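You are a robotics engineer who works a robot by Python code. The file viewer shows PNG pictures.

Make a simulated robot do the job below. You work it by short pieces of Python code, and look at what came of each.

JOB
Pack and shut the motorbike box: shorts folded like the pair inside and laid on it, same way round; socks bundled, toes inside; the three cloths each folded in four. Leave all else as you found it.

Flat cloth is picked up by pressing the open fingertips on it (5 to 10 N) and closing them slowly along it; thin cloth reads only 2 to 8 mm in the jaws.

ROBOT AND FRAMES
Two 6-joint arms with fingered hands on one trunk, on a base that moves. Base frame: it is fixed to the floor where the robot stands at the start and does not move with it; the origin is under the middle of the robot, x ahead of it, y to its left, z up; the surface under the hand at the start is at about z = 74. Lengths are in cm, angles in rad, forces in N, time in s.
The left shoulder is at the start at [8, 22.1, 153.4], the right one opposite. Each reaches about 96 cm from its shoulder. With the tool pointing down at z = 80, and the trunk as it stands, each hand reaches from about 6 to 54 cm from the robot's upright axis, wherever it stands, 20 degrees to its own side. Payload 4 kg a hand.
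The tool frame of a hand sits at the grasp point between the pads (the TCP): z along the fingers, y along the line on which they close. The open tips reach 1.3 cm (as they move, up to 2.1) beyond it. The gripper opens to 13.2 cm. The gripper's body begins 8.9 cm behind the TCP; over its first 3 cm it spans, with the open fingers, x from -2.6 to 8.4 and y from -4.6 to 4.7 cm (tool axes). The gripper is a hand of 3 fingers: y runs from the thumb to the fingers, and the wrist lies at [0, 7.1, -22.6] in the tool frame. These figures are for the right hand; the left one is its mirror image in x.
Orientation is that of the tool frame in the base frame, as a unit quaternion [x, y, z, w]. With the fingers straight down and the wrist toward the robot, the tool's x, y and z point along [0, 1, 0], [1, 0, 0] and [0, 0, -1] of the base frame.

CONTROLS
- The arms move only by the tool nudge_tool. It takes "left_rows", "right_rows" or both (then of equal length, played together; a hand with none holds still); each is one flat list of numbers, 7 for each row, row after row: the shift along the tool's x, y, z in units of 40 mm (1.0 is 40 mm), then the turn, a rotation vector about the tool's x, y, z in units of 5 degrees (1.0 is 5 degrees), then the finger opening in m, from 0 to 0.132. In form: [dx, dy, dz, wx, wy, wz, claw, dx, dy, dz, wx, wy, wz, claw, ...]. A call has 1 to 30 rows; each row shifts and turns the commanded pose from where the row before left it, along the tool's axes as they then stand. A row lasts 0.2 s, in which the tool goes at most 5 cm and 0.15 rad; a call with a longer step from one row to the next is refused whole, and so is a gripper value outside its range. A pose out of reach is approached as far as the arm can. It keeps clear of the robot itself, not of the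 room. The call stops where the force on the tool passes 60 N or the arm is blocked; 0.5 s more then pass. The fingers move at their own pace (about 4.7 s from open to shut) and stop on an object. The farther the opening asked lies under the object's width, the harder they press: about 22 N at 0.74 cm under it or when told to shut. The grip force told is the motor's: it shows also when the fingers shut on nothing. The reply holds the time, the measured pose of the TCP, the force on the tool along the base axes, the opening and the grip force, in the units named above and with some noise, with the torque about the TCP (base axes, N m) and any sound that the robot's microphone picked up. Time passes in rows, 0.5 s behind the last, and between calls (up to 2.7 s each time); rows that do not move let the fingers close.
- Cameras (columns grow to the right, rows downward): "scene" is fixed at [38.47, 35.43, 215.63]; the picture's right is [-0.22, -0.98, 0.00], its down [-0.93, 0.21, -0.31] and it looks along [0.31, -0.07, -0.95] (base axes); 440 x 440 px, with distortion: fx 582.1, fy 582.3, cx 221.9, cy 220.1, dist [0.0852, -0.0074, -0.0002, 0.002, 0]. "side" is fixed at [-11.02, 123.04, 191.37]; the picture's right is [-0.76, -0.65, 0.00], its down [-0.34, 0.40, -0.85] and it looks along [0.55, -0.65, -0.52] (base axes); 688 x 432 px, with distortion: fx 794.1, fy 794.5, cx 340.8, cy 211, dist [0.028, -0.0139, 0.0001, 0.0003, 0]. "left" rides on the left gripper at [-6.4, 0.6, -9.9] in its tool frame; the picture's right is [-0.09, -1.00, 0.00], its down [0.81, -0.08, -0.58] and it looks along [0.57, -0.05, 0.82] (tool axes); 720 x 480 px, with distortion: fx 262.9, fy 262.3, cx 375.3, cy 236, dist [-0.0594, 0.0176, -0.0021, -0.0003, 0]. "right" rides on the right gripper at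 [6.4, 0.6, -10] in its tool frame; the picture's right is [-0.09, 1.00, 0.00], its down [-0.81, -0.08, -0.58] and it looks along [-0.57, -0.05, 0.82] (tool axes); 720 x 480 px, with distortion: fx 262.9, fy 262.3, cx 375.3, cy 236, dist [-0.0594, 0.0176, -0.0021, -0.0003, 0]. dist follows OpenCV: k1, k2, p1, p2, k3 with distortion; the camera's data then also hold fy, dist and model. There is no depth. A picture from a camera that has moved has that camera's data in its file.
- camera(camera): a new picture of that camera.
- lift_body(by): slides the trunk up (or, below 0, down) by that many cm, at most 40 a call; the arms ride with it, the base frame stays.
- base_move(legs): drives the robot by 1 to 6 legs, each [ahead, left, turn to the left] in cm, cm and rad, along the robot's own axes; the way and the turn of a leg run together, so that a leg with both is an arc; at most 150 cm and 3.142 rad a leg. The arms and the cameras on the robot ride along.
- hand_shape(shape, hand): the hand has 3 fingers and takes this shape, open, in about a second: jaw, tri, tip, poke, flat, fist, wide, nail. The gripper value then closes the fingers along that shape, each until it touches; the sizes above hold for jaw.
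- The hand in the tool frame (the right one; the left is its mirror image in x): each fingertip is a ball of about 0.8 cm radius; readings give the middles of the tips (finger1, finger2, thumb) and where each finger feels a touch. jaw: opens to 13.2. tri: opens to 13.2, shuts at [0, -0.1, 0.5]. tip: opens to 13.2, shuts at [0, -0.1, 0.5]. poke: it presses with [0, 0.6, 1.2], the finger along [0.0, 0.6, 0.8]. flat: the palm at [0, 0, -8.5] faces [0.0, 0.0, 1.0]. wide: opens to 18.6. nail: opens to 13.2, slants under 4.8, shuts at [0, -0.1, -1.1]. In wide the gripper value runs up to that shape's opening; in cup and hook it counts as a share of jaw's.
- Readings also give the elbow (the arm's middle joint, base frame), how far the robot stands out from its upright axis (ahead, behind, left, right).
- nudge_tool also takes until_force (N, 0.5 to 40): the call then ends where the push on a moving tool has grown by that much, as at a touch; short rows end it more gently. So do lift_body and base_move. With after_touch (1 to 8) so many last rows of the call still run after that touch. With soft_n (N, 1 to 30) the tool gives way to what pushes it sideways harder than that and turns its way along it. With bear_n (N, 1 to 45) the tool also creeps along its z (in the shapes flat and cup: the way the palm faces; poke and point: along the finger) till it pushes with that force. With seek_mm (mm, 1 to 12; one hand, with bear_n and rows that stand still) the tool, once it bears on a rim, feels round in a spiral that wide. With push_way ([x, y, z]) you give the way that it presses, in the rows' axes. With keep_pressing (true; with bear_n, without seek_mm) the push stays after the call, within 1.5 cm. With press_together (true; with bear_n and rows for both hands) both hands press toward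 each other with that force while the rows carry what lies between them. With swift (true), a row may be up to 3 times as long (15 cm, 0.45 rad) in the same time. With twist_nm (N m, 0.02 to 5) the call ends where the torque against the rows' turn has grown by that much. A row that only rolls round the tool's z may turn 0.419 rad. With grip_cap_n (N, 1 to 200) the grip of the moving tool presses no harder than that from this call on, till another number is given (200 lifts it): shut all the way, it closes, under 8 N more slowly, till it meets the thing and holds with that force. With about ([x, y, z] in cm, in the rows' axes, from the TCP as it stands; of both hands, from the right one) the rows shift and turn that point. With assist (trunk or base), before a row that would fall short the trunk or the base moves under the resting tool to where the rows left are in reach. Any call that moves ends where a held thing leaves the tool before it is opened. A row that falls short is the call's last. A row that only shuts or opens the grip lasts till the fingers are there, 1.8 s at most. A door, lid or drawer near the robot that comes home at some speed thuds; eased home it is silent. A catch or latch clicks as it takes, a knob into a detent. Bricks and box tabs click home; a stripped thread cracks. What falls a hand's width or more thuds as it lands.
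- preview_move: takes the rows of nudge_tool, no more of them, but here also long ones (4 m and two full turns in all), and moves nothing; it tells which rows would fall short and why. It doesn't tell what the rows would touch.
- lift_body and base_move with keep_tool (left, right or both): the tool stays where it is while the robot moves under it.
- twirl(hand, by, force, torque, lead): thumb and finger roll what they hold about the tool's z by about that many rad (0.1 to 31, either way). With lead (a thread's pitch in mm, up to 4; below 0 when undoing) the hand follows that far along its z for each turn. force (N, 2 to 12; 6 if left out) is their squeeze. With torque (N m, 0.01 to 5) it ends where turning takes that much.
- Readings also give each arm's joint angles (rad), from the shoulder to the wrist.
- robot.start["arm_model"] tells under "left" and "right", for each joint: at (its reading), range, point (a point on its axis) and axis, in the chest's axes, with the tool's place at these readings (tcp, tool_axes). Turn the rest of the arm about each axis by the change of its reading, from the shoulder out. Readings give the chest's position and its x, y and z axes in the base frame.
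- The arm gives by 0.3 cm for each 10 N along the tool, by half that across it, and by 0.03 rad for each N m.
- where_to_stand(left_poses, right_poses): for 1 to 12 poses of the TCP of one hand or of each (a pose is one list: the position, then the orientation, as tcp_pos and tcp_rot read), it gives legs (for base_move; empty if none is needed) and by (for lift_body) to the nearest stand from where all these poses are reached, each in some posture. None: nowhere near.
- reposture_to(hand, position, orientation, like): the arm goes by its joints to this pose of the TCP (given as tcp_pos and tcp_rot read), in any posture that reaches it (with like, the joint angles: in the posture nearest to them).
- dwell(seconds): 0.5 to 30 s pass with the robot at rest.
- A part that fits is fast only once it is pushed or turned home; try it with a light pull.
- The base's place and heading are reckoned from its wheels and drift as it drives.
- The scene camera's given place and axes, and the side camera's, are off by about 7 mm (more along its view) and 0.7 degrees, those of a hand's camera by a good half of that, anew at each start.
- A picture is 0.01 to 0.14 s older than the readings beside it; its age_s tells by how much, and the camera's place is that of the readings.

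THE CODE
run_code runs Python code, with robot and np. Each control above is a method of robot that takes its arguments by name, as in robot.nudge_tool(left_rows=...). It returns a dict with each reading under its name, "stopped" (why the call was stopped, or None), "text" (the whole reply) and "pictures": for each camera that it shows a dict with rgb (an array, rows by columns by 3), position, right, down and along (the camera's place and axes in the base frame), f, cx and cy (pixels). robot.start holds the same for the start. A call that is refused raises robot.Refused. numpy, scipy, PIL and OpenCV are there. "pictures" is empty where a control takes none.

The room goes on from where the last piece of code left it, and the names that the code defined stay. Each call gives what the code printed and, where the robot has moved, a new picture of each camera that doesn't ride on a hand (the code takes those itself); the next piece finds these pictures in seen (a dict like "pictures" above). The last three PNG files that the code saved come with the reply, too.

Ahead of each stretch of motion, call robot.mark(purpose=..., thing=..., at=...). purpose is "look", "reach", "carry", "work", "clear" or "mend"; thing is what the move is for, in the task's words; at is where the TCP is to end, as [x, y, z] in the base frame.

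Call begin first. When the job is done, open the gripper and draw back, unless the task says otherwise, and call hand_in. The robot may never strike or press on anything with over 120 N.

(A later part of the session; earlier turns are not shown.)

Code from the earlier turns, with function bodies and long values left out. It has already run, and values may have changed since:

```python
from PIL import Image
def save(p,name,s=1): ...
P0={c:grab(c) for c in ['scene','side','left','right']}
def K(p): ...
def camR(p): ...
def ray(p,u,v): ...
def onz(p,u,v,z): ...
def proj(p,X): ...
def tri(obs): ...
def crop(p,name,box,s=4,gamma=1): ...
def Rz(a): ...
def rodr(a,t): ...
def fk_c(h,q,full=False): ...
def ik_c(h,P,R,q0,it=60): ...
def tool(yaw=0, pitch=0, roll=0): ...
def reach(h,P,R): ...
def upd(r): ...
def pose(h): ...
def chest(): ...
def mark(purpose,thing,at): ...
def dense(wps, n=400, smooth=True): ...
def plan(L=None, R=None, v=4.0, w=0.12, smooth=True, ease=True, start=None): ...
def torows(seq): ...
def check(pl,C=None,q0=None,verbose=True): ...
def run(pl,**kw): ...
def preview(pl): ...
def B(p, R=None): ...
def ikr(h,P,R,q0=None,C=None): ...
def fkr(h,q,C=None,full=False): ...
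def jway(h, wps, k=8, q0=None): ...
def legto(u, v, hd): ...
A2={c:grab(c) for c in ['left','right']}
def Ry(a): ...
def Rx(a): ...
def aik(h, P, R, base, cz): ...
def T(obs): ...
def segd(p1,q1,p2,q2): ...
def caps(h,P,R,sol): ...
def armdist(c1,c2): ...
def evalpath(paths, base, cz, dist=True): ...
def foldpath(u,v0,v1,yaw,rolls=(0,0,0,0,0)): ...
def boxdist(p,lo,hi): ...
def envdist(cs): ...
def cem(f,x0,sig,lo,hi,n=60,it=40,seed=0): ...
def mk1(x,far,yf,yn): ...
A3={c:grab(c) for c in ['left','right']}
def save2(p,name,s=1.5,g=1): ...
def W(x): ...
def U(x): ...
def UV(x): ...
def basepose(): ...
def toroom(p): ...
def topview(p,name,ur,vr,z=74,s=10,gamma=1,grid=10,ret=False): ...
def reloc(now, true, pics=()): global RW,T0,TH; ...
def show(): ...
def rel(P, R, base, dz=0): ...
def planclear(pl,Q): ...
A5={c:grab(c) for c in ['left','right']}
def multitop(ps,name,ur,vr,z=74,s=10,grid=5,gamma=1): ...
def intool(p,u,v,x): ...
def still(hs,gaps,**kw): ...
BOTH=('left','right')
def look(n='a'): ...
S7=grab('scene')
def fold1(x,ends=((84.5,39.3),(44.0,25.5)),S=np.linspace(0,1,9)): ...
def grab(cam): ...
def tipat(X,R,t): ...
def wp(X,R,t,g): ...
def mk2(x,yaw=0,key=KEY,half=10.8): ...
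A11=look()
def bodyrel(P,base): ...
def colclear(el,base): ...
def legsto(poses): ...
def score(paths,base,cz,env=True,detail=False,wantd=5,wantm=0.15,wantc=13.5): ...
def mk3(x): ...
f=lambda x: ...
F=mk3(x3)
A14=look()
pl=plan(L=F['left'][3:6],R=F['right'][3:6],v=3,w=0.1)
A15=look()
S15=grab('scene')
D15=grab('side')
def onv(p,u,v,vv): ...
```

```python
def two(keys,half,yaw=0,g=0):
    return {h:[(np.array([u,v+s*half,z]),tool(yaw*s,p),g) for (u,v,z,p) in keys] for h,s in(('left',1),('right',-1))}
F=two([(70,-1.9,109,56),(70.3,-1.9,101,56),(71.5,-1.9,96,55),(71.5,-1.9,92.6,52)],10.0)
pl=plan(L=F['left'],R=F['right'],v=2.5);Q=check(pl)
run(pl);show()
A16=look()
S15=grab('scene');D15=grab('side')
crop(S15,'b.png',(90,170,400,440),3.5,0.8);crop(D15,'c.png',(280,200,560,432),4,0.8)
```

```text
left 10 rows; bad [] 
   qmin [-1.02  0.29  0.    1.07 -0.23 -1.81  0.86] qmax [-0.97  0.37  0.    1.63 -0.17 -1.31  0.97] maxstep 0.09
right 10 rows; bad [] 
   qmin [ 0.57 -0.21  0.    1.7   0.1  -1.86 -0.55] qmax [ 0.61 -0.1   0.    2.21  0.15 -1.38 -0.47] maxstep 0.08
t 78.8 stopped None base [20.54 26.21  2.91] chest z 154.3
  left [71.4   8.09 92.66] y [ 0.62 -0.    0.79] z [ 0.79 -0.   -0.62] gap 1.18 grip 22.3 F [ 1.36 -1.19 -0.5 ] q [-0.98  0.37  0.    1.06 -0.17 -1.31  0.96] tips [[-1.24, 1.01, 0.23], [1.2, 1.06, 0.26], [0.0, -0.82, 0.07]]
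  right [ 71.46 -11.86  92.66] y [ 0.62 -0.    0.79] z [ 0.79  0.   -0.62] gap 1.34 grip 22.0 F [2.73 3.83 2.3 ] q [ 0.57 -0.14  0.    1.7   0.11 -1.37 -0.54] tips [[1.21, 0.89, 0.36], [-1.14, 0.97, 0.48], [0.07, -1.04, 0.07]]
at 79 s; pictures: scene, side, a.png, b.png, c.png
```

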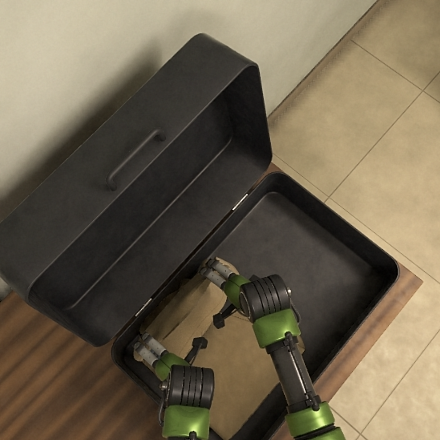

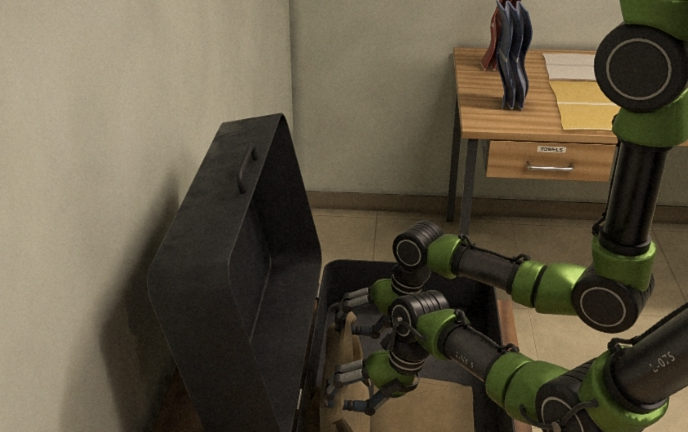

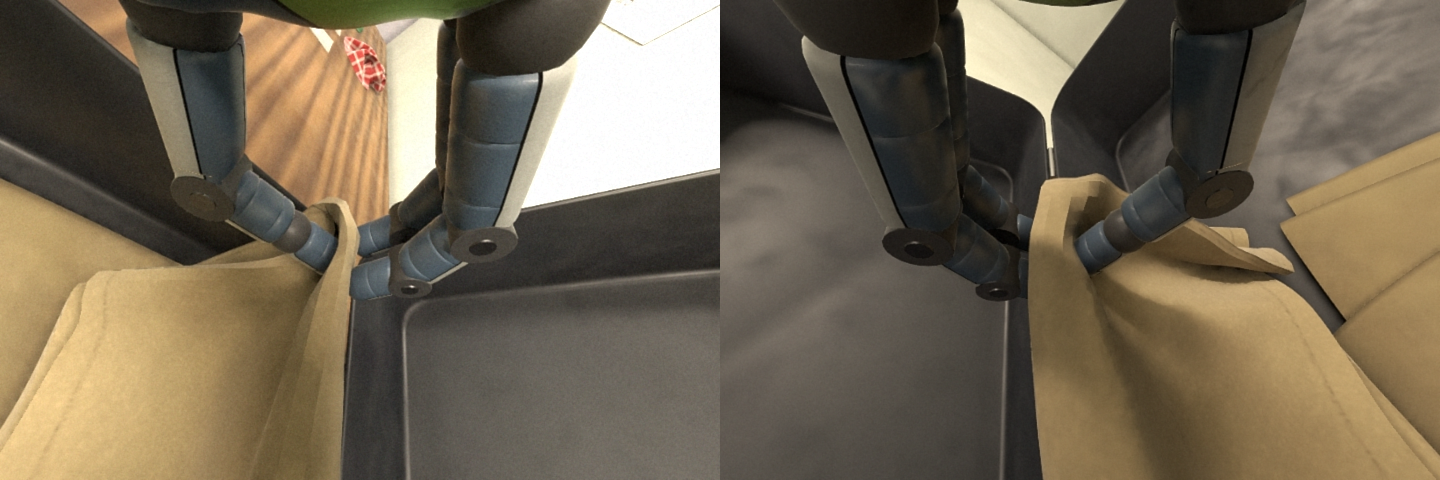

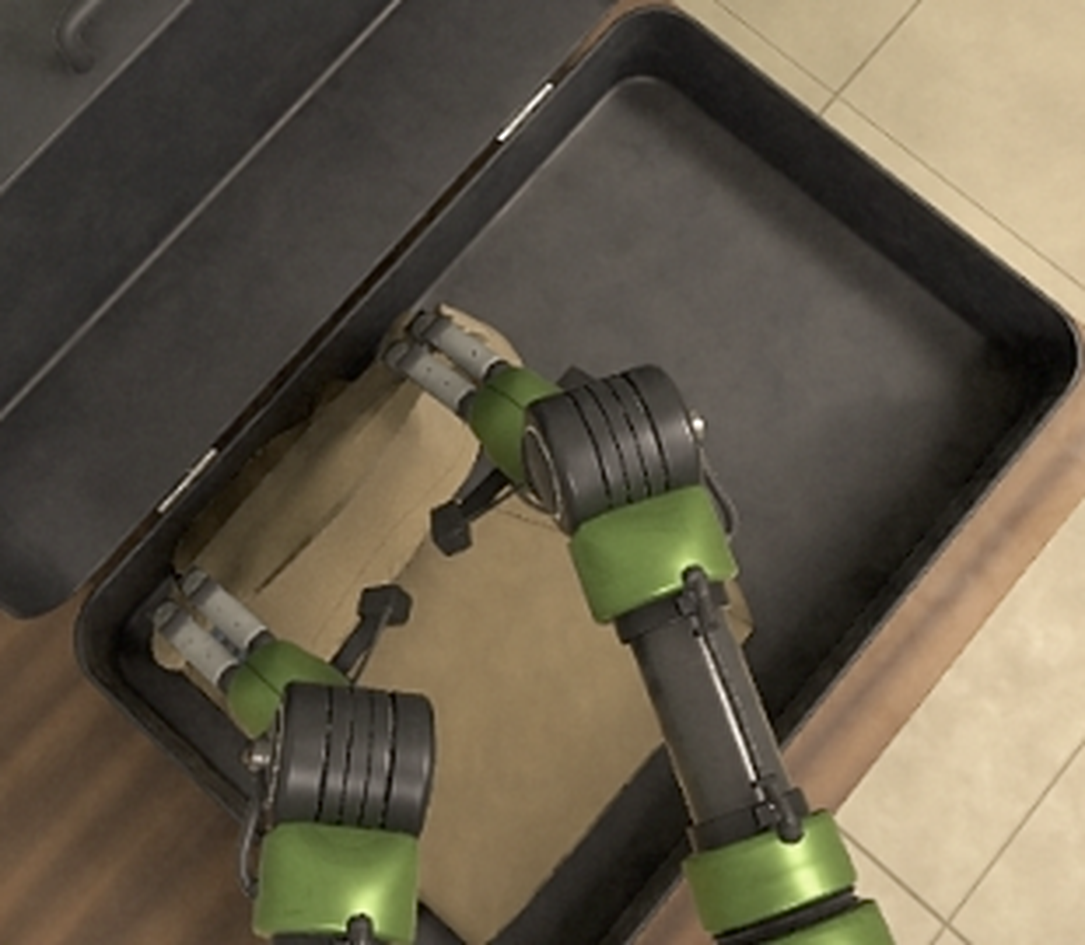

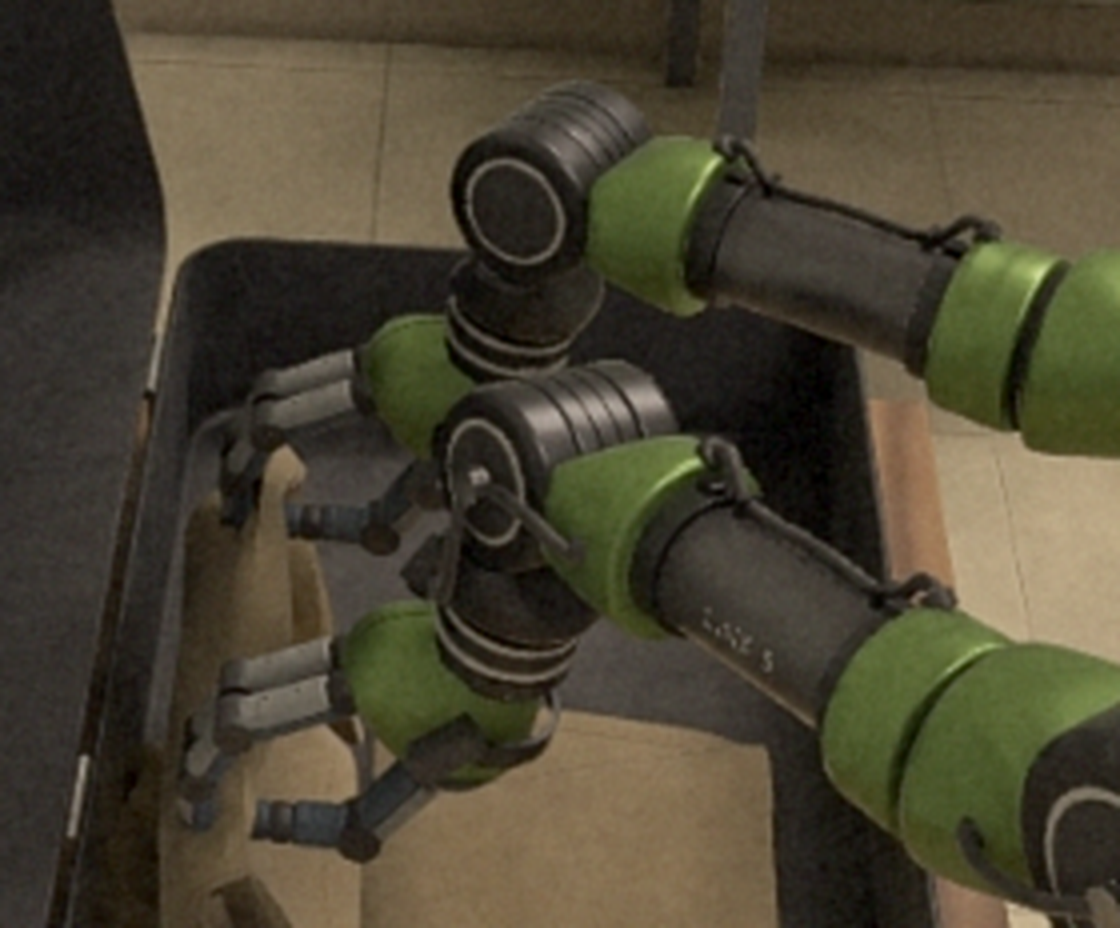

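```python
for uv in[(60,55),(200,32),(330,13)]: print('front rim (right cam)',onz(A2['right'],uv[0]/1.5,uv[1]/1.5,87))
for uv in[(400,280),(320,371)]: print('scene rim',onz(S15,*uv,87))
print('scene proj of tcp',proj(S15,pose('left')[0]),proj(S15,pose('right')[0]))
F=two([(69.5,-1.9,91.6,50),(65,-1.9,91,46),(60,-1.9,90,39),(55,-1.8,86,26),(51.7,-1.7,81.7,14),(50,-1.7,79,7)],10.0)
pl=plan(L=F['left'],R=F['right'],v=2.2,w=0.09);Q=check(pl);planclear(pl,Q)
for p,r,g in pl['left']: print(p[[0,2]],[(p+r@np.array(t))[[0,2]] for t in([0,-5.6,-5.3],[0,-4.7,-9],[0,-4.7,-13.8])])
```

```text
front rim (right cam) [ 41.07 -36.6   87.  ]
front rim (right cam) [ 40.79 -28.46  87.  ]
front rim (right cam) [ 40.8  -21.24  87.  ]
scene rim [ 40.54 -41.98  87.  ]
scene rim [ 41.93 -14.73  87.  ]
scene proj of tcp [[142.19 358.83]] [[206.1  285.76]]
left 14 rows; bad [] 
   qmin [-1.09  0.25  0.    0.61 -0.17 -1.53  0.83] qmax [-0.98  0.46  0.    1.24  0.48 -1.32  1.04] maxstep 0.15
right 14 rows; bad [] 
   qmin [ 0.57 -0.29  0.    1.42 -0.31 -1.75 -0.65] qmax [ 0.7  -0.15  0.    1.83  0.1  -1.38 -0.53] maxstep 0.09
left box/lid clearance -3.5 lowest 79.0 max u 69.8
right box/lid clearance -3.5 lowest 79.0 max u 69.9
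arm-arm 2.0
[71.4  92.66] [array([63.77, 91.51]), array([61.41, 94.5 ]), array([57.63, 97.45])]
[70.62 92.02] [array([62.98, 91.01]), array([60.67, 94.05]), array([56.94, 97.07])]
[68.65 91.43] [array([60.97, 90.68]), array([58.77, 93.79]), array([55.15, 96.94])]
[66.56 91.2 ] [array([58.87, 90.68]), array([56.76, 93.86]), array([53.24, 97.11])]
[64.48 90.92] [array([56.77, 90.67]), array([54.78, 93.92]), array([51.37, 97.3 ])]
[62.4  90.58] [array([54.7 , 90.73]), array([52.87, 94.07]), array([49.64, 97.62])]
[60.36 90.11] [array([52.67, 90.64]), array([51.01, 94.06]), array([47.95, 97.77])]
[58.49 89.2 ] [array([50.86, 90.3 ]), array([49.46, 93.84]), array([46.69, 97.76])]
[56.87 87.87] [array([49.33, 89.49]), array([48.18, 93.12]), array([45.69, 97.23])]
[55.37 86.39] [array([47.97, 88.55]), array([47.08, 92.25]), array([44.89, 96.52])]
[53.97 84.83] [array([46.75, 87.54]), array([46.15, 91.3 ]), array([44.29, 95.73])]
[52.7  83.15] [array([45.72, 86.41]), array([45.4 , 90.21]), array([43.88, 94.76])]
[51.59 81.54] [array([44.9 , 85.37]), array([44.9 , 89.17]), array([43.77, 93.84])]
[50.44 79.78] [array([44.04, 84.09]), array([44.32, 87.89]), array([43.53, 92.62])]
[50. 79.] [array([43.8 , 83.58]), array([44.24, 87.36]), array([43.65, 92.12])]
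at 79 s; pictures: none, as the robot has not moved
```

```python
run(pl);show()
A17=look()
S17=grab('scene');D17=grab('side')
crop(S17,'b.png',(90,170,400,440),3.5,0.8);crop(D17,'c.png',(280,200,560,432),4,0.8)
```

```text
t 82.1 stopped None base [20.54 26.21  2.91] chest z 154.31
  left [50.09  8.26 79.12] y [0.99 0.   0.12] z [ 0.12  0.   -0.99] gap 1.15 grip 22.3 F [-0.93 -0.54  3.8 ] q [-1.03  0.47  0.    0.59  0.48 -1.42  0.83] tips [[-1.2, 0.8, 0.31], [1.2, 1.06, 0.26], [-0.07, -0.97, 0.09]]
  right [ 49.97 -11.69  79.16] y [0.99 0.   0.12] z [ 0.12 -0.   -0.99] gap 1.32 grip 22.2 F [0.61 0.79 1.6 ] q [ 0.63 -0.16  0.    1.41 -0.31 -1.75 -0.56] tips [[1.21, 0.89, 0.36], [-1.29, 0.87, 0.32], [0.07, -1.04, 0.07]]
at 82 s; pictures: scene, side, a.png, b.png, c.png
```

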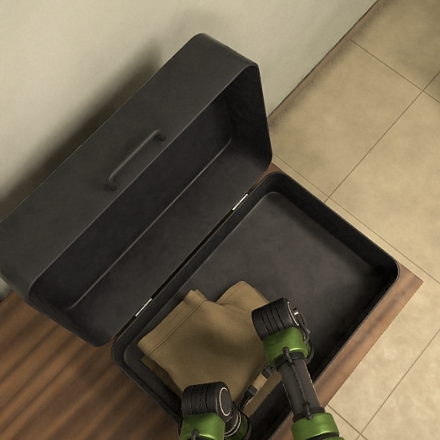

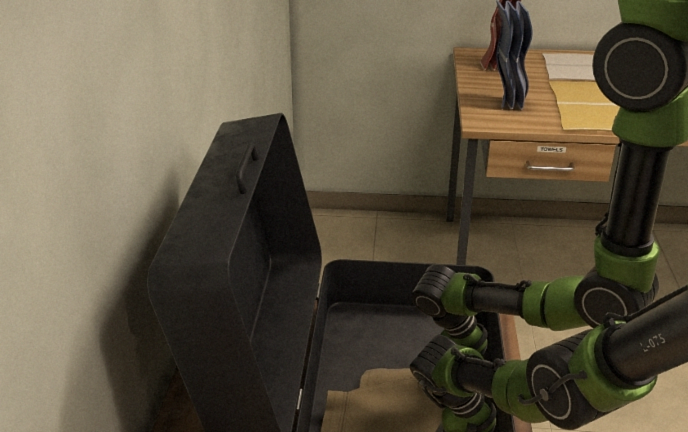

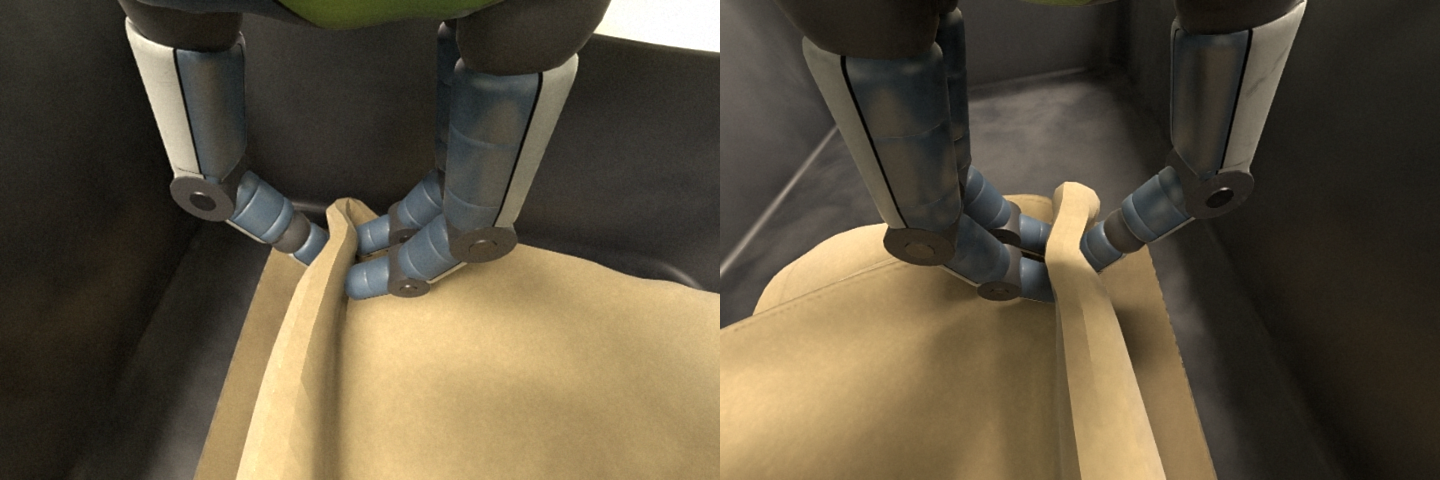

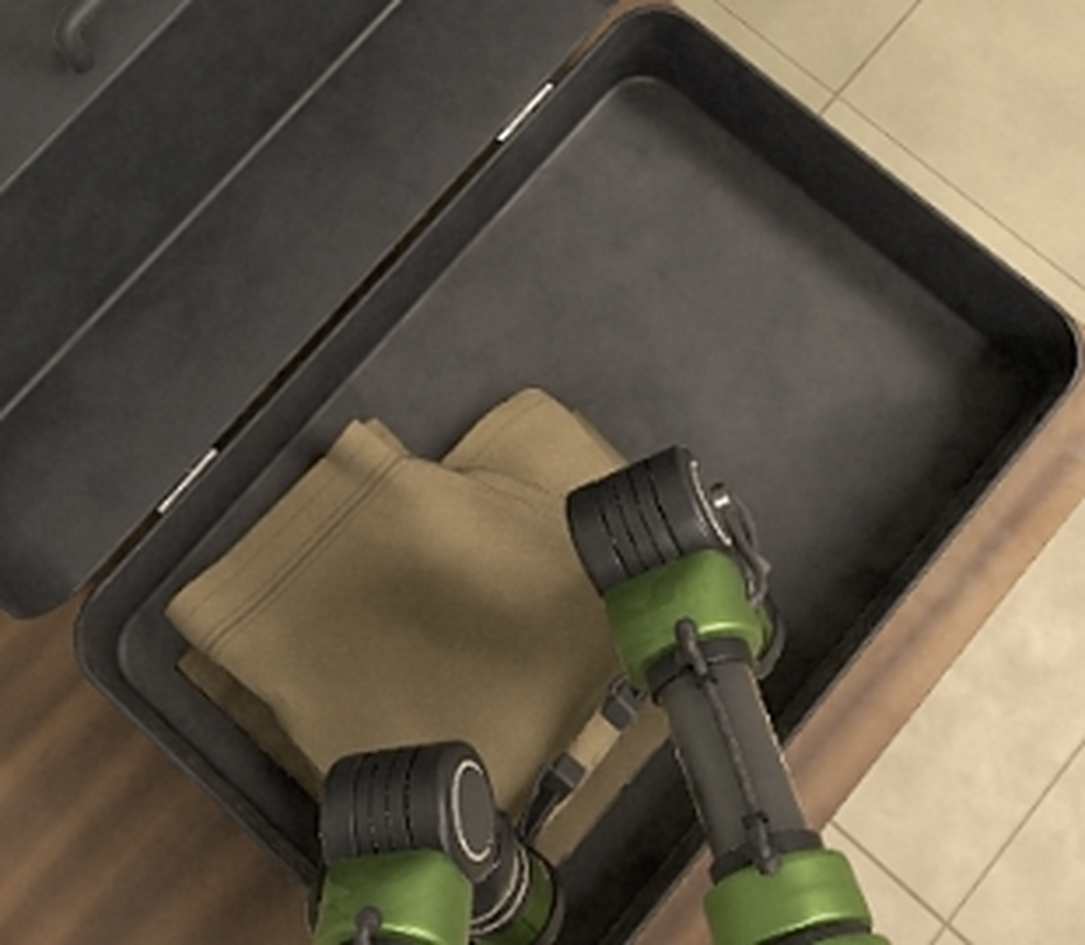

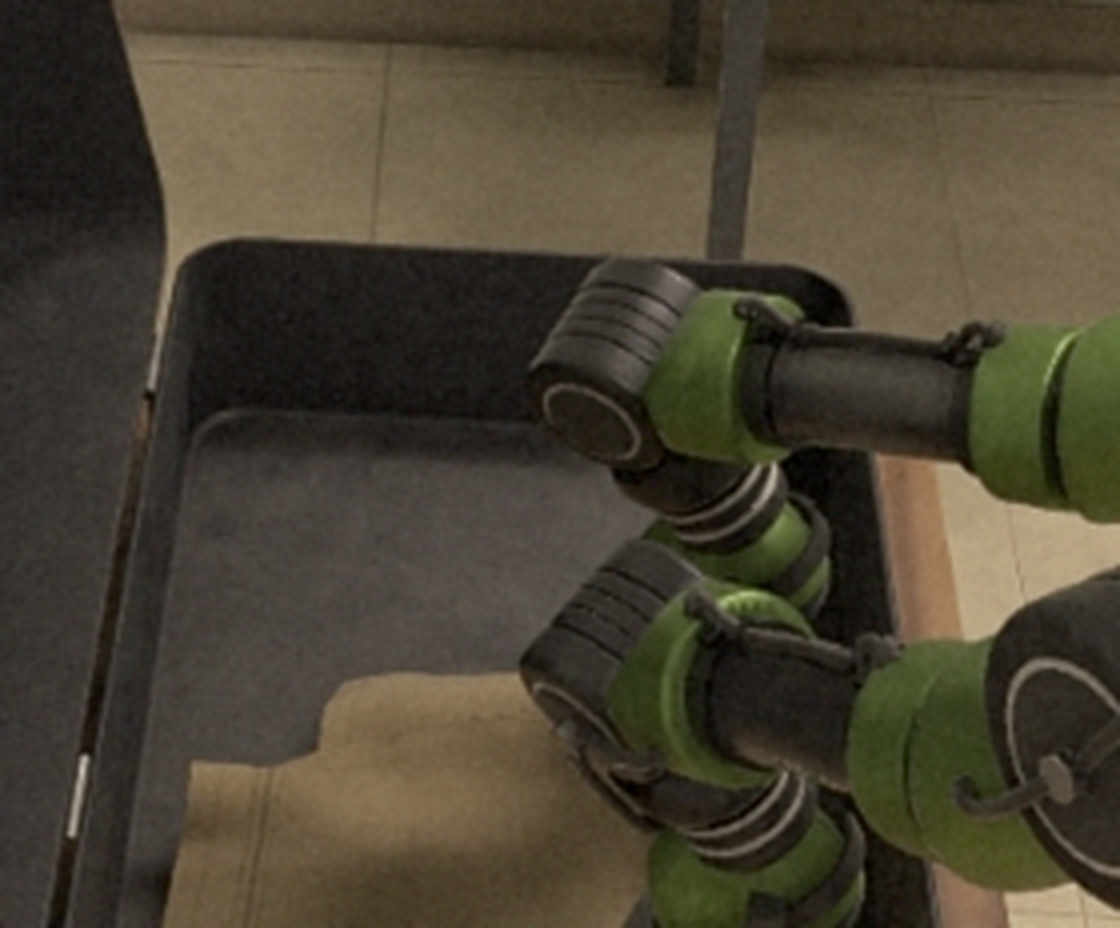

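```python
S0=dict(A2['right'])
Image.fromarray(np.hstack([topview(p,None,(38,84),(-28,16),77,15,0.8,5,True) for p in(S7 if False else P0['scene'],S17)])).save('a.png')
crop(S17,'b.png',(180,260,300,340),10,0.8)
a=np.asarray(A17['right']['rgb'])[::-1,::-1]
Image.fromarray(a[150:400,0:360]).resize((1260,875),Image.LANCZOS).save('c.png')
```

```text
at 82 s; pictures: a.png, b.png, c.png
```

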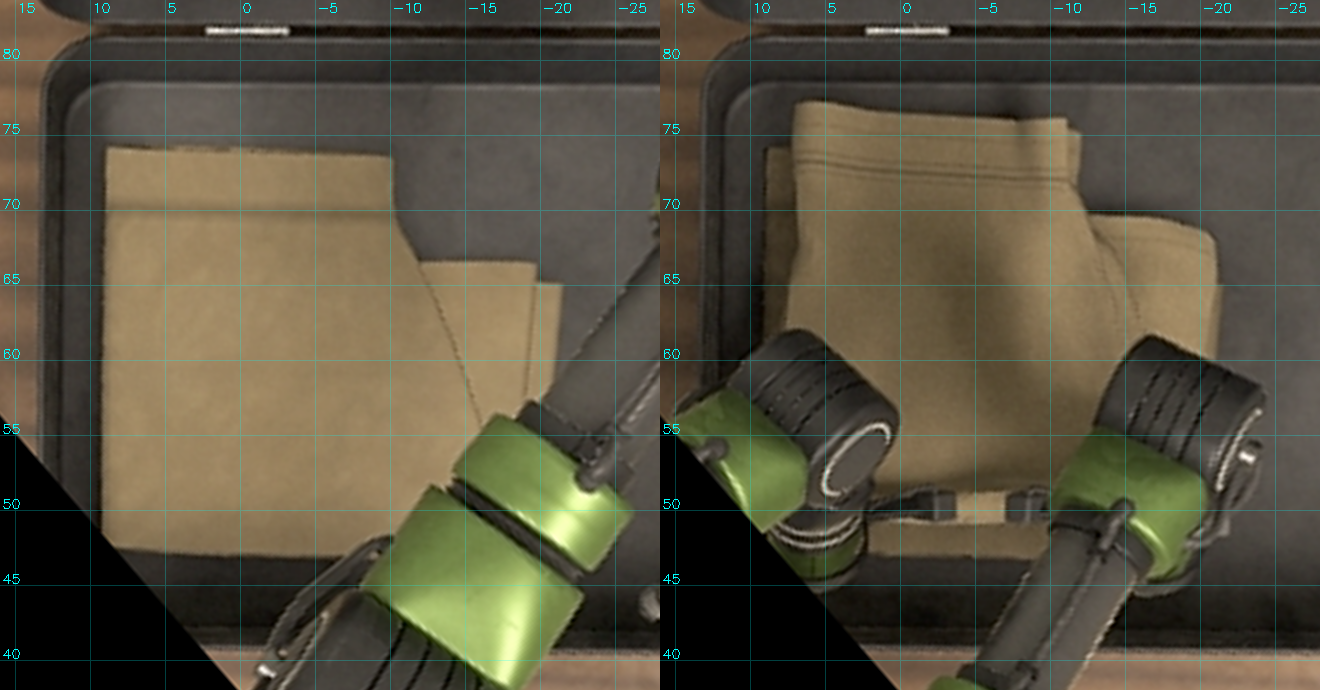

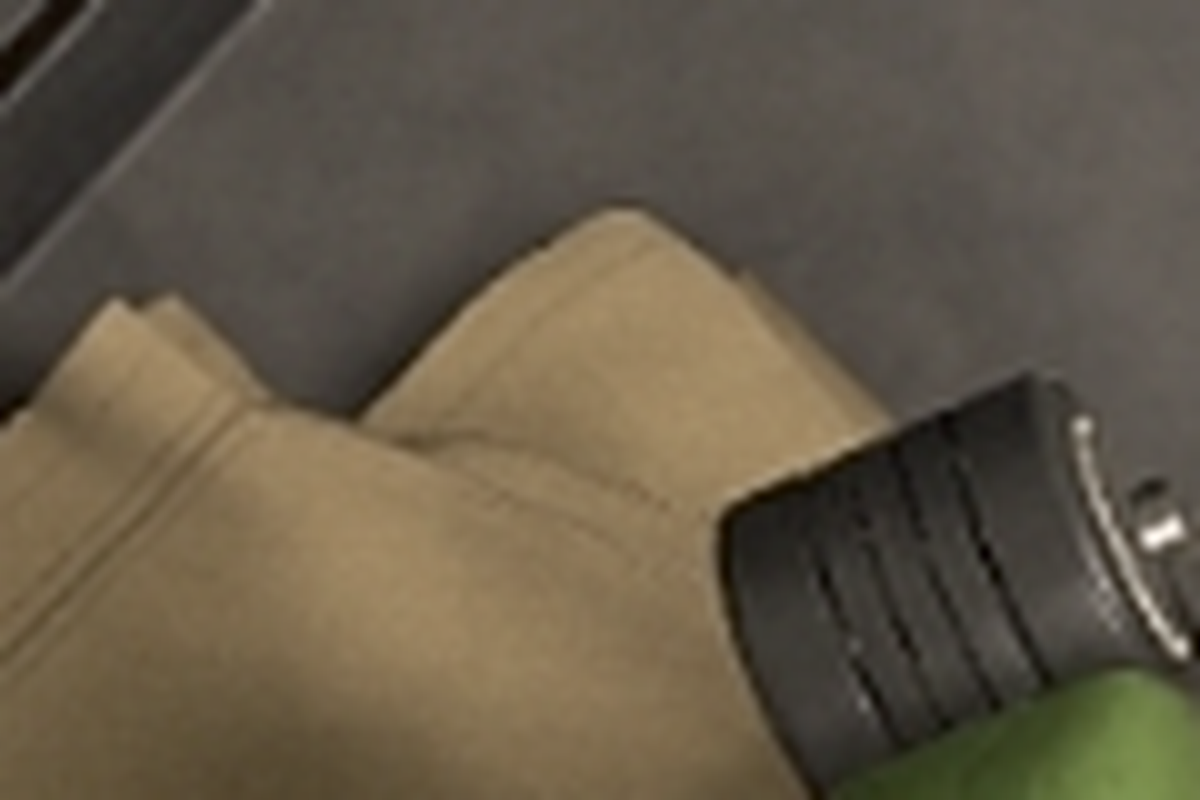

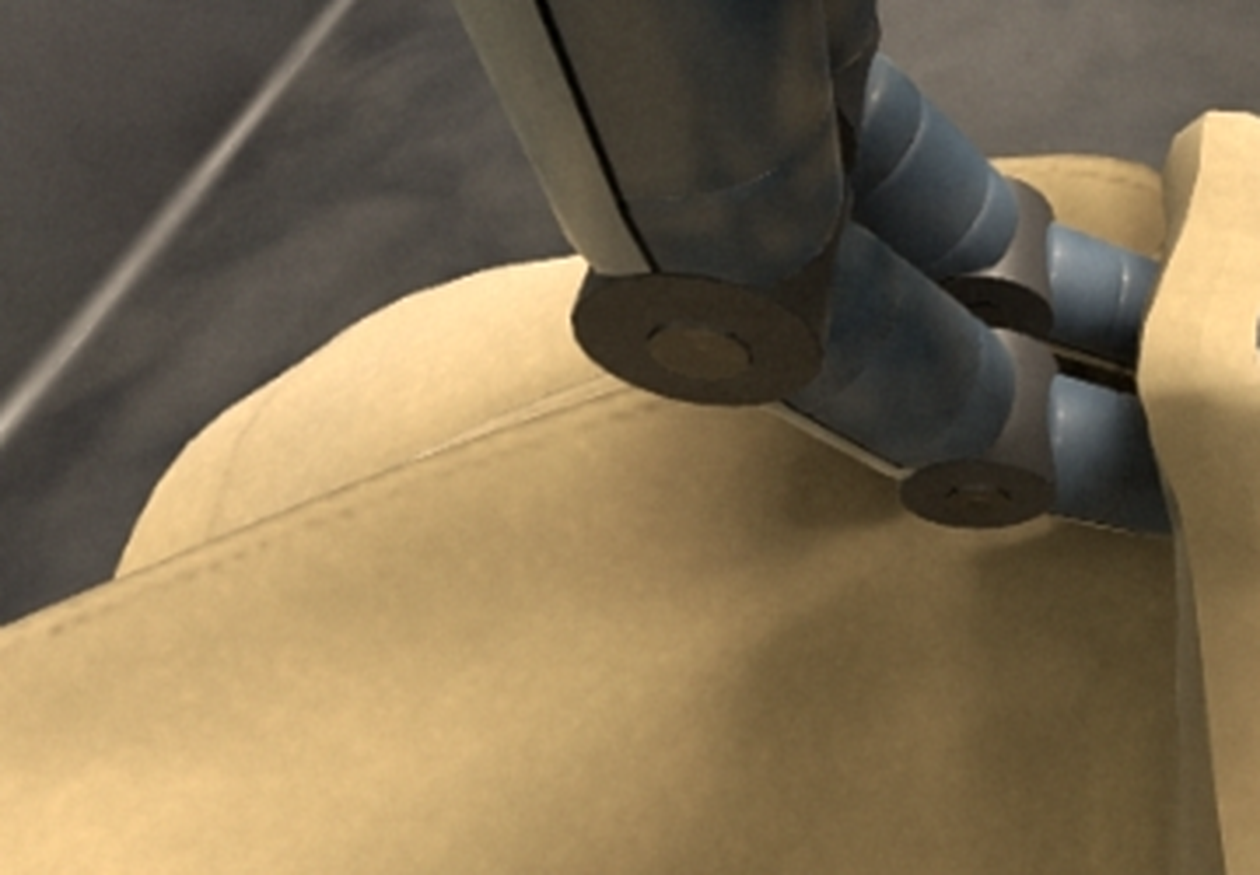

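```python
F=two([(49.3,-0.9,79,3),(48.7,-0.4,78.7,-2)],10.0)
pl=plan(L=F['left'],R=F['right'],v=1.0,w=0.05);Q=check(pl)
run(pl);show()
mark('clear','shorts',[52,9.6,92])
still(BOTH,[3.4])
A18=look('b')
F=two([(49.2,-0.4,83,2),(51,-0.4,88,14),(54,0,93,28)],10.0,g=3.4)
pl=plan(L=F['left'],R=F['right'],v=2.5,w=0.1);Q=check(pl)
print(min(min((p+r@np.array(t))[0] for t in([0,-6.3,-5.3],[0,-4.7,-9]) if (p+r@np.array(t))[2]<88) for p,r,g in pl['left'][:3]))
run(pl);show()
A19=look()
S19=grab('scene')
Image.fromarray(np.hstack([topview(p,None,(38,84),(-28,16),77,15,0.8,5,True) for p in(P0['scene'],S19)])).save('c.png')
```

```text
left 5 rows; bad [] 
   qmin [-1.03  0.45  0.    0.41  0.48 -1.48  0.72] qmax [-0.98  0.54  0.    0.62  0.57 -1.43  0.83] maxstep 0.08
right 5 rows; bad [] 
   qmin [ 0.55 -0.16  0.    1.33 -0.35 -1.87 -0.56] qmax [ 0.63 -0.11  0.    1.43 -0.31 -1.75 -0.49] maxstep 0.03
t 83.7 stopped None base [20.54 26.21  2.91] chest z 154.31
  left [48.76  9.5  78.65] y [ 1.   -0.   -0.04] z [-0.04 -0.   -1.  ] gap 1.15 grip 21.9 F [ 0.46 -0.87  4.7 ] q [-0.98  0.6   0.    0.28  0.58 -1.41  0.68] tips [[-1.2, 0.8, 0.31], [1.2, 1.06, 0.26], [-0.07, -0.97, 0.09]]
  right [ 48.73 -10.44  78.64] y [ 1.    0.   -0.03] z [-0.03 -0.   -1.  ] gap 1.32 grip 21.9 F [ 1.39 -0.33  2.9 ] q [ 0.56 -0.11  0.    1.32 -0.35 -1.86 -0.5 ] tips [[1.21, 0.89, 0.36], [-1.29, 0.87, 0.32], [0.07, -1.04, 0.07]]
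left 8 rows; bad [] 
   qmin [-1.1   0.16  0.    0.37  0.19 -1.74  0.7 ] qmax [-0.98  0.56  0.    1.48  0.58 -1.45  1.07] maxstep 0.23
right 8 rows; bad [] 
   qmin [ 0.55 -0.37  0.    1.33 -0.35 -1.93 -0.64] qmax [ 0.67 -0.11  0.    2.01 -0.13 -1.81 -0.49] maxstep 0.12
42.57944724478486
t 88.3 stopped None base [20.54 26.21  2.91] chest z 154.3
  left [53.82 10.12 93.01] y [ 0.88 -0.    0.47] z [ 0.47 -0.   -0.88] gap 3.46 grip 0.0 F [-0.48 -0.13 -0.1 ] q [-1.1   0.16  0.    1.47  0.18 -1.74  1.07] tips [[-1.27, 2.51, 0.62], [1.25, 2.52, 0.5], [0.0, -2.7, 0.38]]
  right [54.02 -9.98 93.02] y [ 0.88 -0.    0.47] z [ 0.47 -0.   -0.88] gap 3.58 grip 0.1 F [1.99 1.74 1.4 ] q [ 0.67 -0.36  0.    2.   -0.13 -1.81 -0.65] tips [[1.16, 2.48, 0.53], [-1.28, 2.53, 0.52], [-0.01, -2.66, 0.37]]
at 88 s; pictures: scene, side, b.png, a.png, c.png
```

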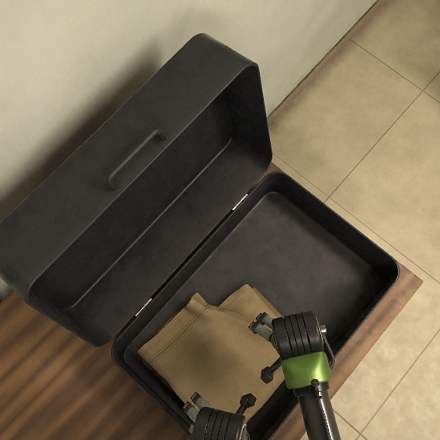

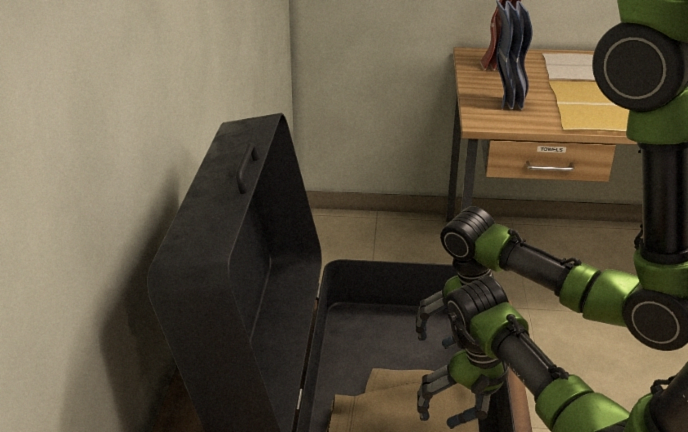

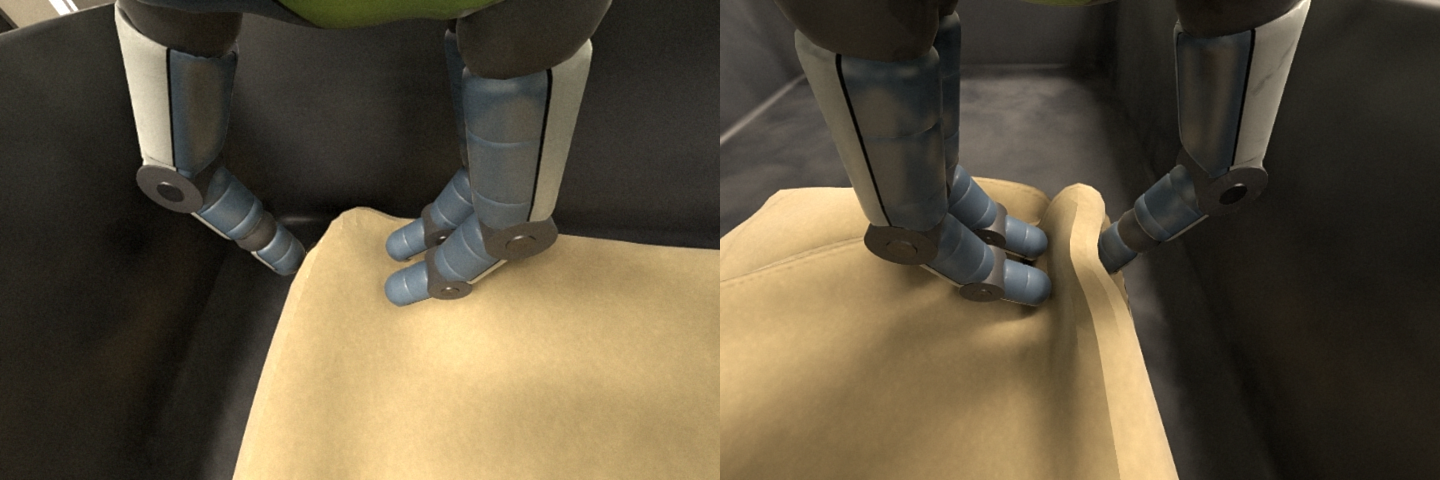

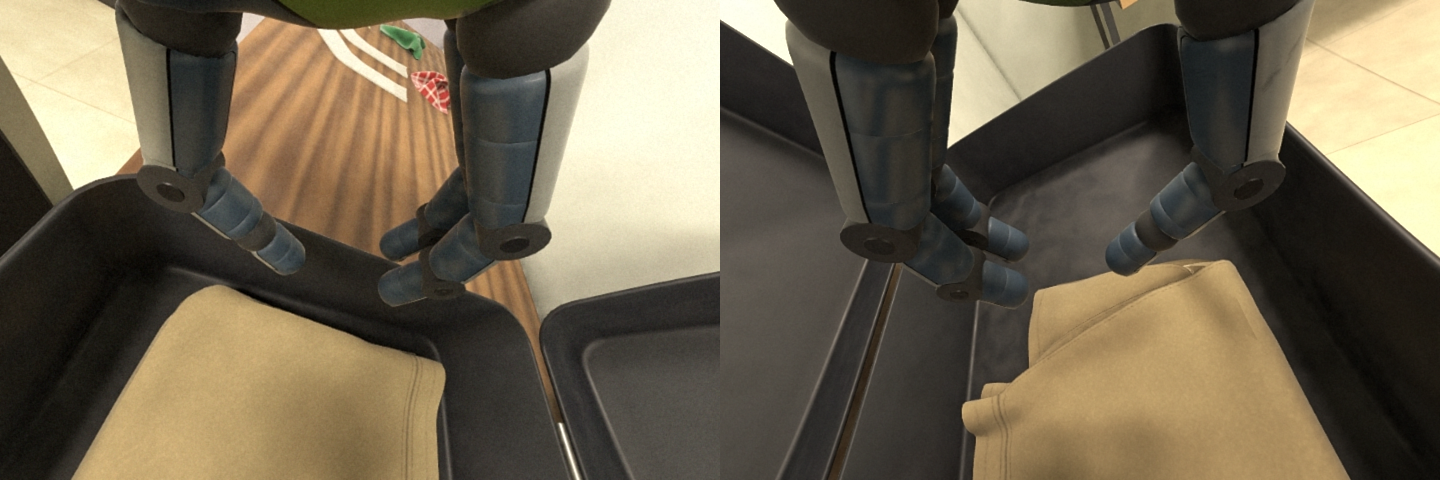

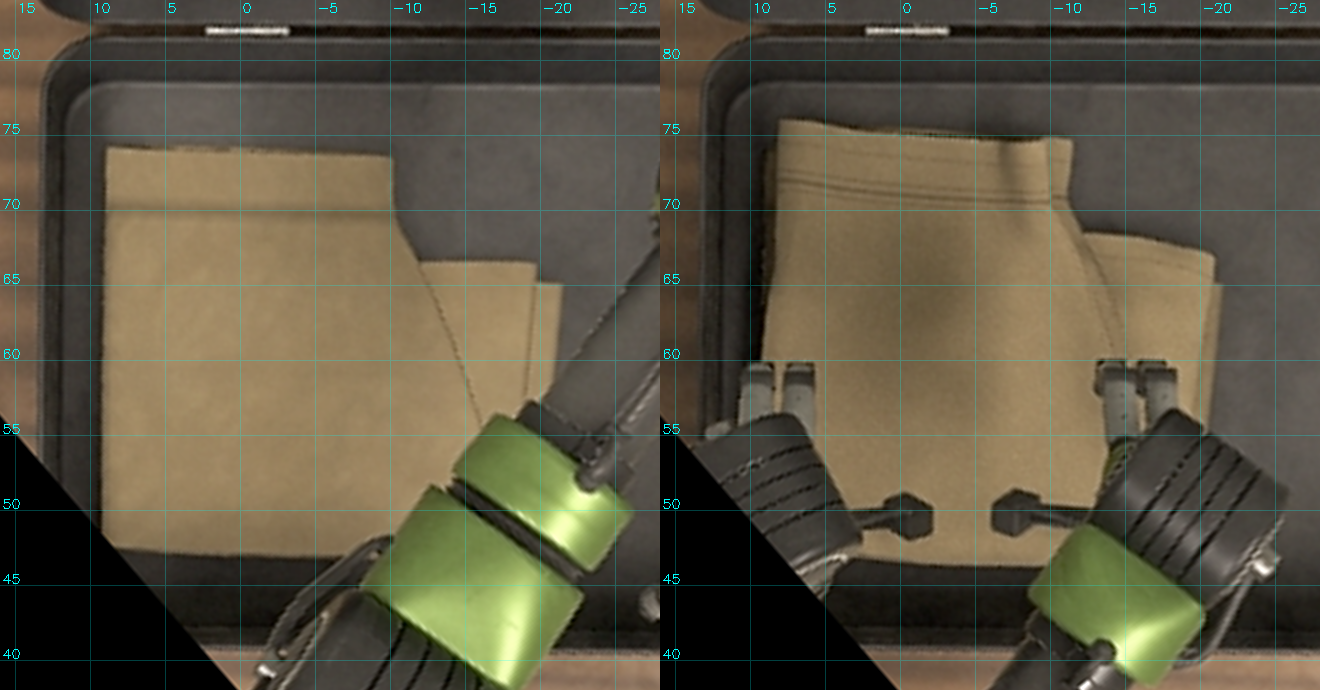

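```python
multitop([A3['left'],A14['left']],'a.png',(30,110),(75,160),s=9,z=74.3)
multitop([A5['right'],A11['left']],'b.png',(30,110),(75,160),s=9,z=74.3)
```

```text
at 88 s; pictures: a.png, b.png
```

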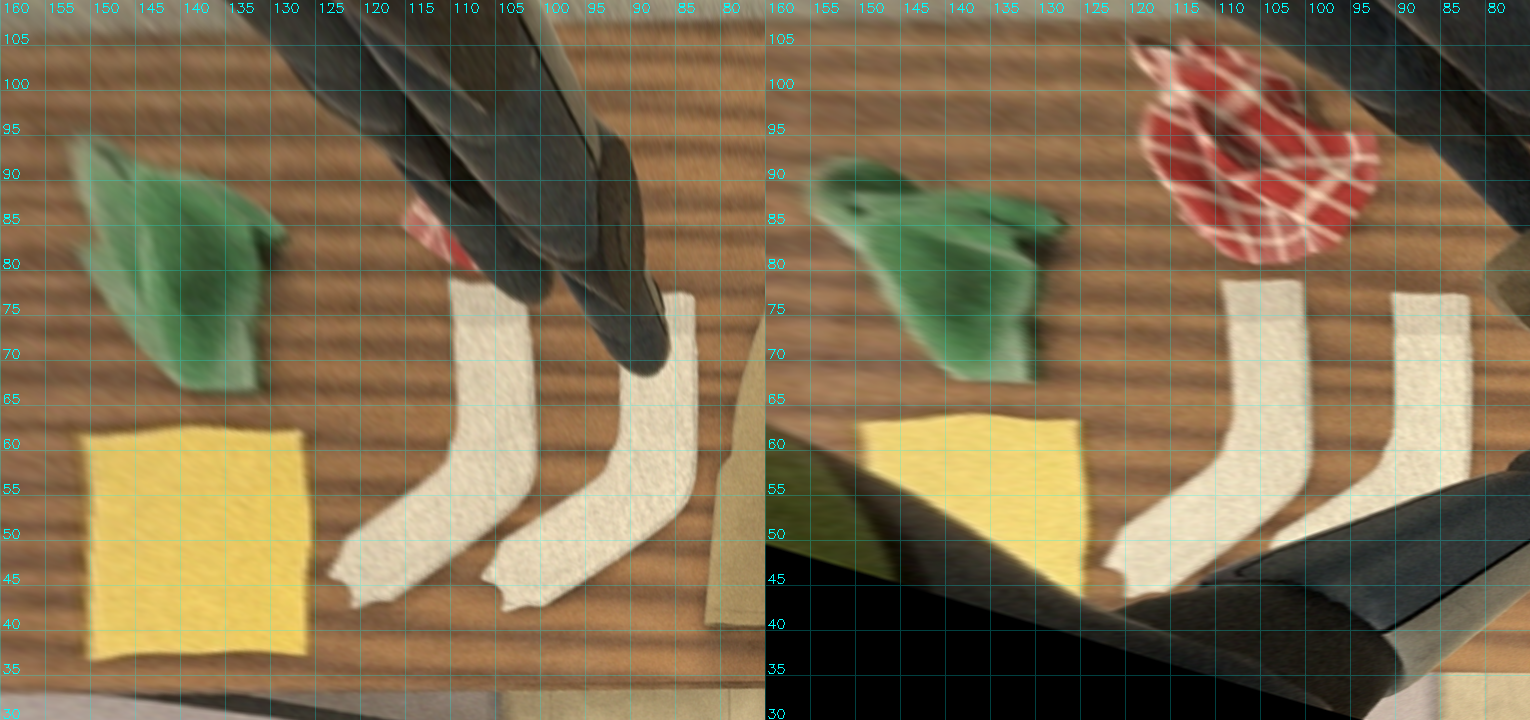

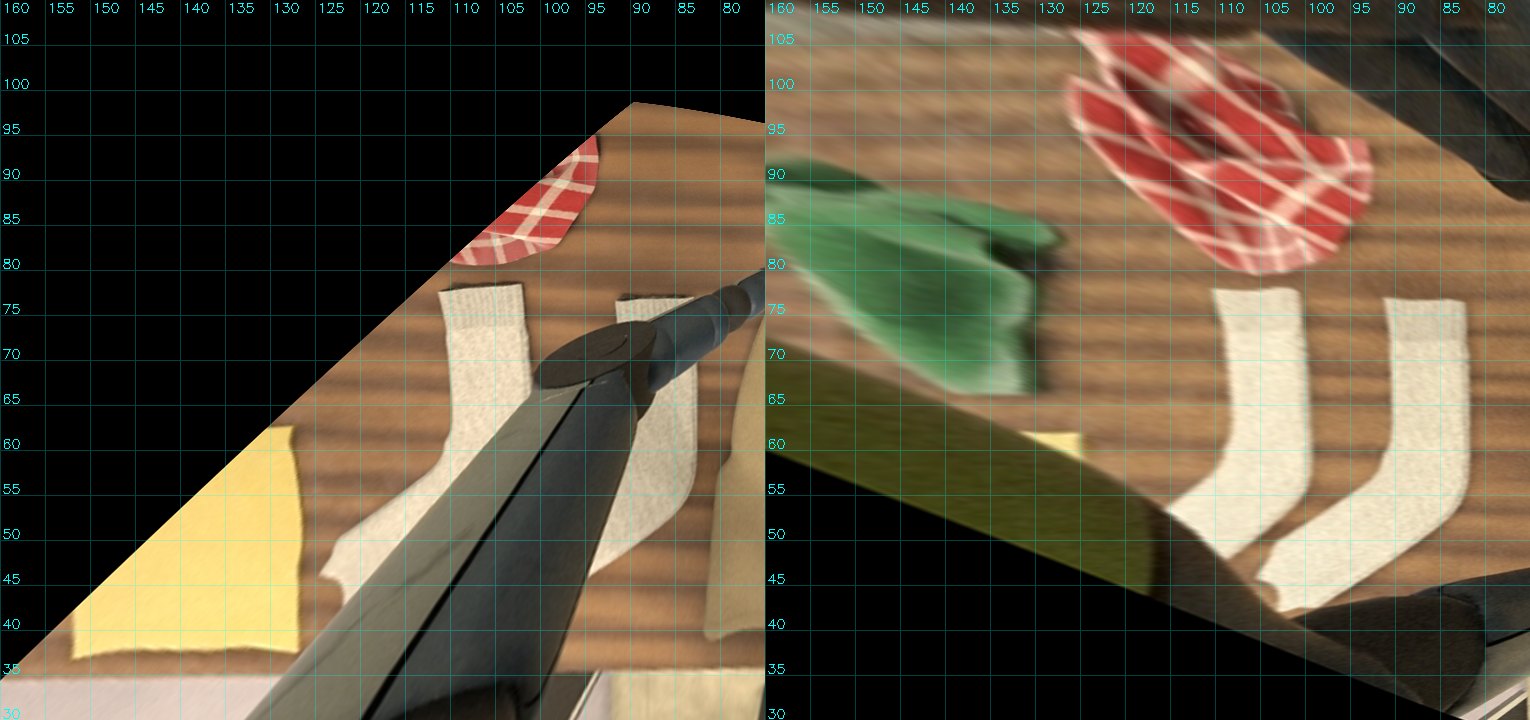

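```python
def tl(yaw,lean=0,side=0):
    # upright tool with y along yaw; lean>0: the fingers point toward +y; side>0: toward +x
    return tool(yaw)@Rx(-np.radians(lean))@Ry(np.radians(side))
print(tl(0,20)[:,2],tl(0,0,20)[:,2])
A=lambda *x:np.array(x,float)
pair={'left':[(A(47,118.5,75.5),tl(-53)),(A(48,108,86),tl(-53)),(A(47,95,84),tl(-53)),(A(46.6,101.3,75.7),tl(-53))],
      'right':[(A(74.5,105.3,75.5),tl(180)),(A(72,96,86),tl(180)),(A(72,81,84),tl(180)),(A(73,86.8,75.7),tl(180))]}
f1={'left':[(A(50,96,82),tl(-53,-10)),(A(54,90.5,77.5),tl(-53,-20))]}
f2={'right':[(A(51.5,94,75.5),tl(127,0)),(A(56,87,85),tl(153,10)),(A(64,87,78),tl(180,20)),(A(58,87,76),tl(180,0)),(A(66,87,86),tl(180,10)),(A(74,87,79),tl(180,20))]}
def f(x): return sum(score(p,x[:3],x[3],env=False) for p in(pair,f1,f2))+0.02*max(0,x[0]-12)
c,xs=cem(f,[16,80,20,150],[4,8,12,5],[0,40,-30,130],[23,130,70,158],n=30,it=16);print(c,xs)
for p in(pair,f1,f2):
    d=score(p,xs[:3],xs[3],env=False,detail=True);print(d[1:3],d[5])
    for h in d[4]: print(h,np.array(d[4][h]))
```

```text
[ 0.34  0.   -0.94] [ 0.    0.34 -0.94]
5.4553914329110365 [ 23.    62.17  54.26 144.82]
(np.float64(0.0840384744038829), np.float64(2.458719066722784)) 18.269982391827075
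left [[-0.3   0.5   0.    0.72 -0.73 -1.3  -1.34]
 [-0.49  0.25  0.    1.41 -0.7  -1.77 -1.49]
 [-0.76  0.11  0.    1.54 -0.66 -1.92 -1.26]
 [-0.61  0.18  0.    1.2  -0.66 -1.63 -1.22]]
right [[-0.2   0.63  0.    0.49 -0.8  -0.96 -1.57]
 [-0.17  0.18  0.    1.51 -0.63 -1.38 -2.  ]
 [ 0.04 -0.17  0.    1.84 -0.56 -1.25 -2.17]
 [-0.04  0.    0.    1.42 -0.65 -1.09 -1.95]]
(np.float64(0.09371346089653554), 99) 27.453353495492927
left [[-0.82  0.26  0.    1.24 -0.78 -1.91 -1.17]
 [-0.99  0.62  0.    0.44 -0.76 -1.81 -0.77]]
(np.float64(0.08951841569680563), 99) 19.41919529124281
right [[-0.58  0.19  0.    1.18 -0.45 -1.92 -0.73]
 [-0.38 -0.12  0.    1.85 -0.53 -1.82 -1.45]
 [-0.06 -0.02  0.    1.54 -0.3  -1.34 -2.1 ]
 [-0.44 -0.15  0.    1.58 -0.7  -1.36 -1.63]
 [-0.11 -0.06  0.    1.81 -0.45 -1.49 -2.11]
 [ 0.14  0.15  0.    1.38 -0.26 -1.29 -2.29]]
at 88 s; pictures: none, as the robot has not moved
```

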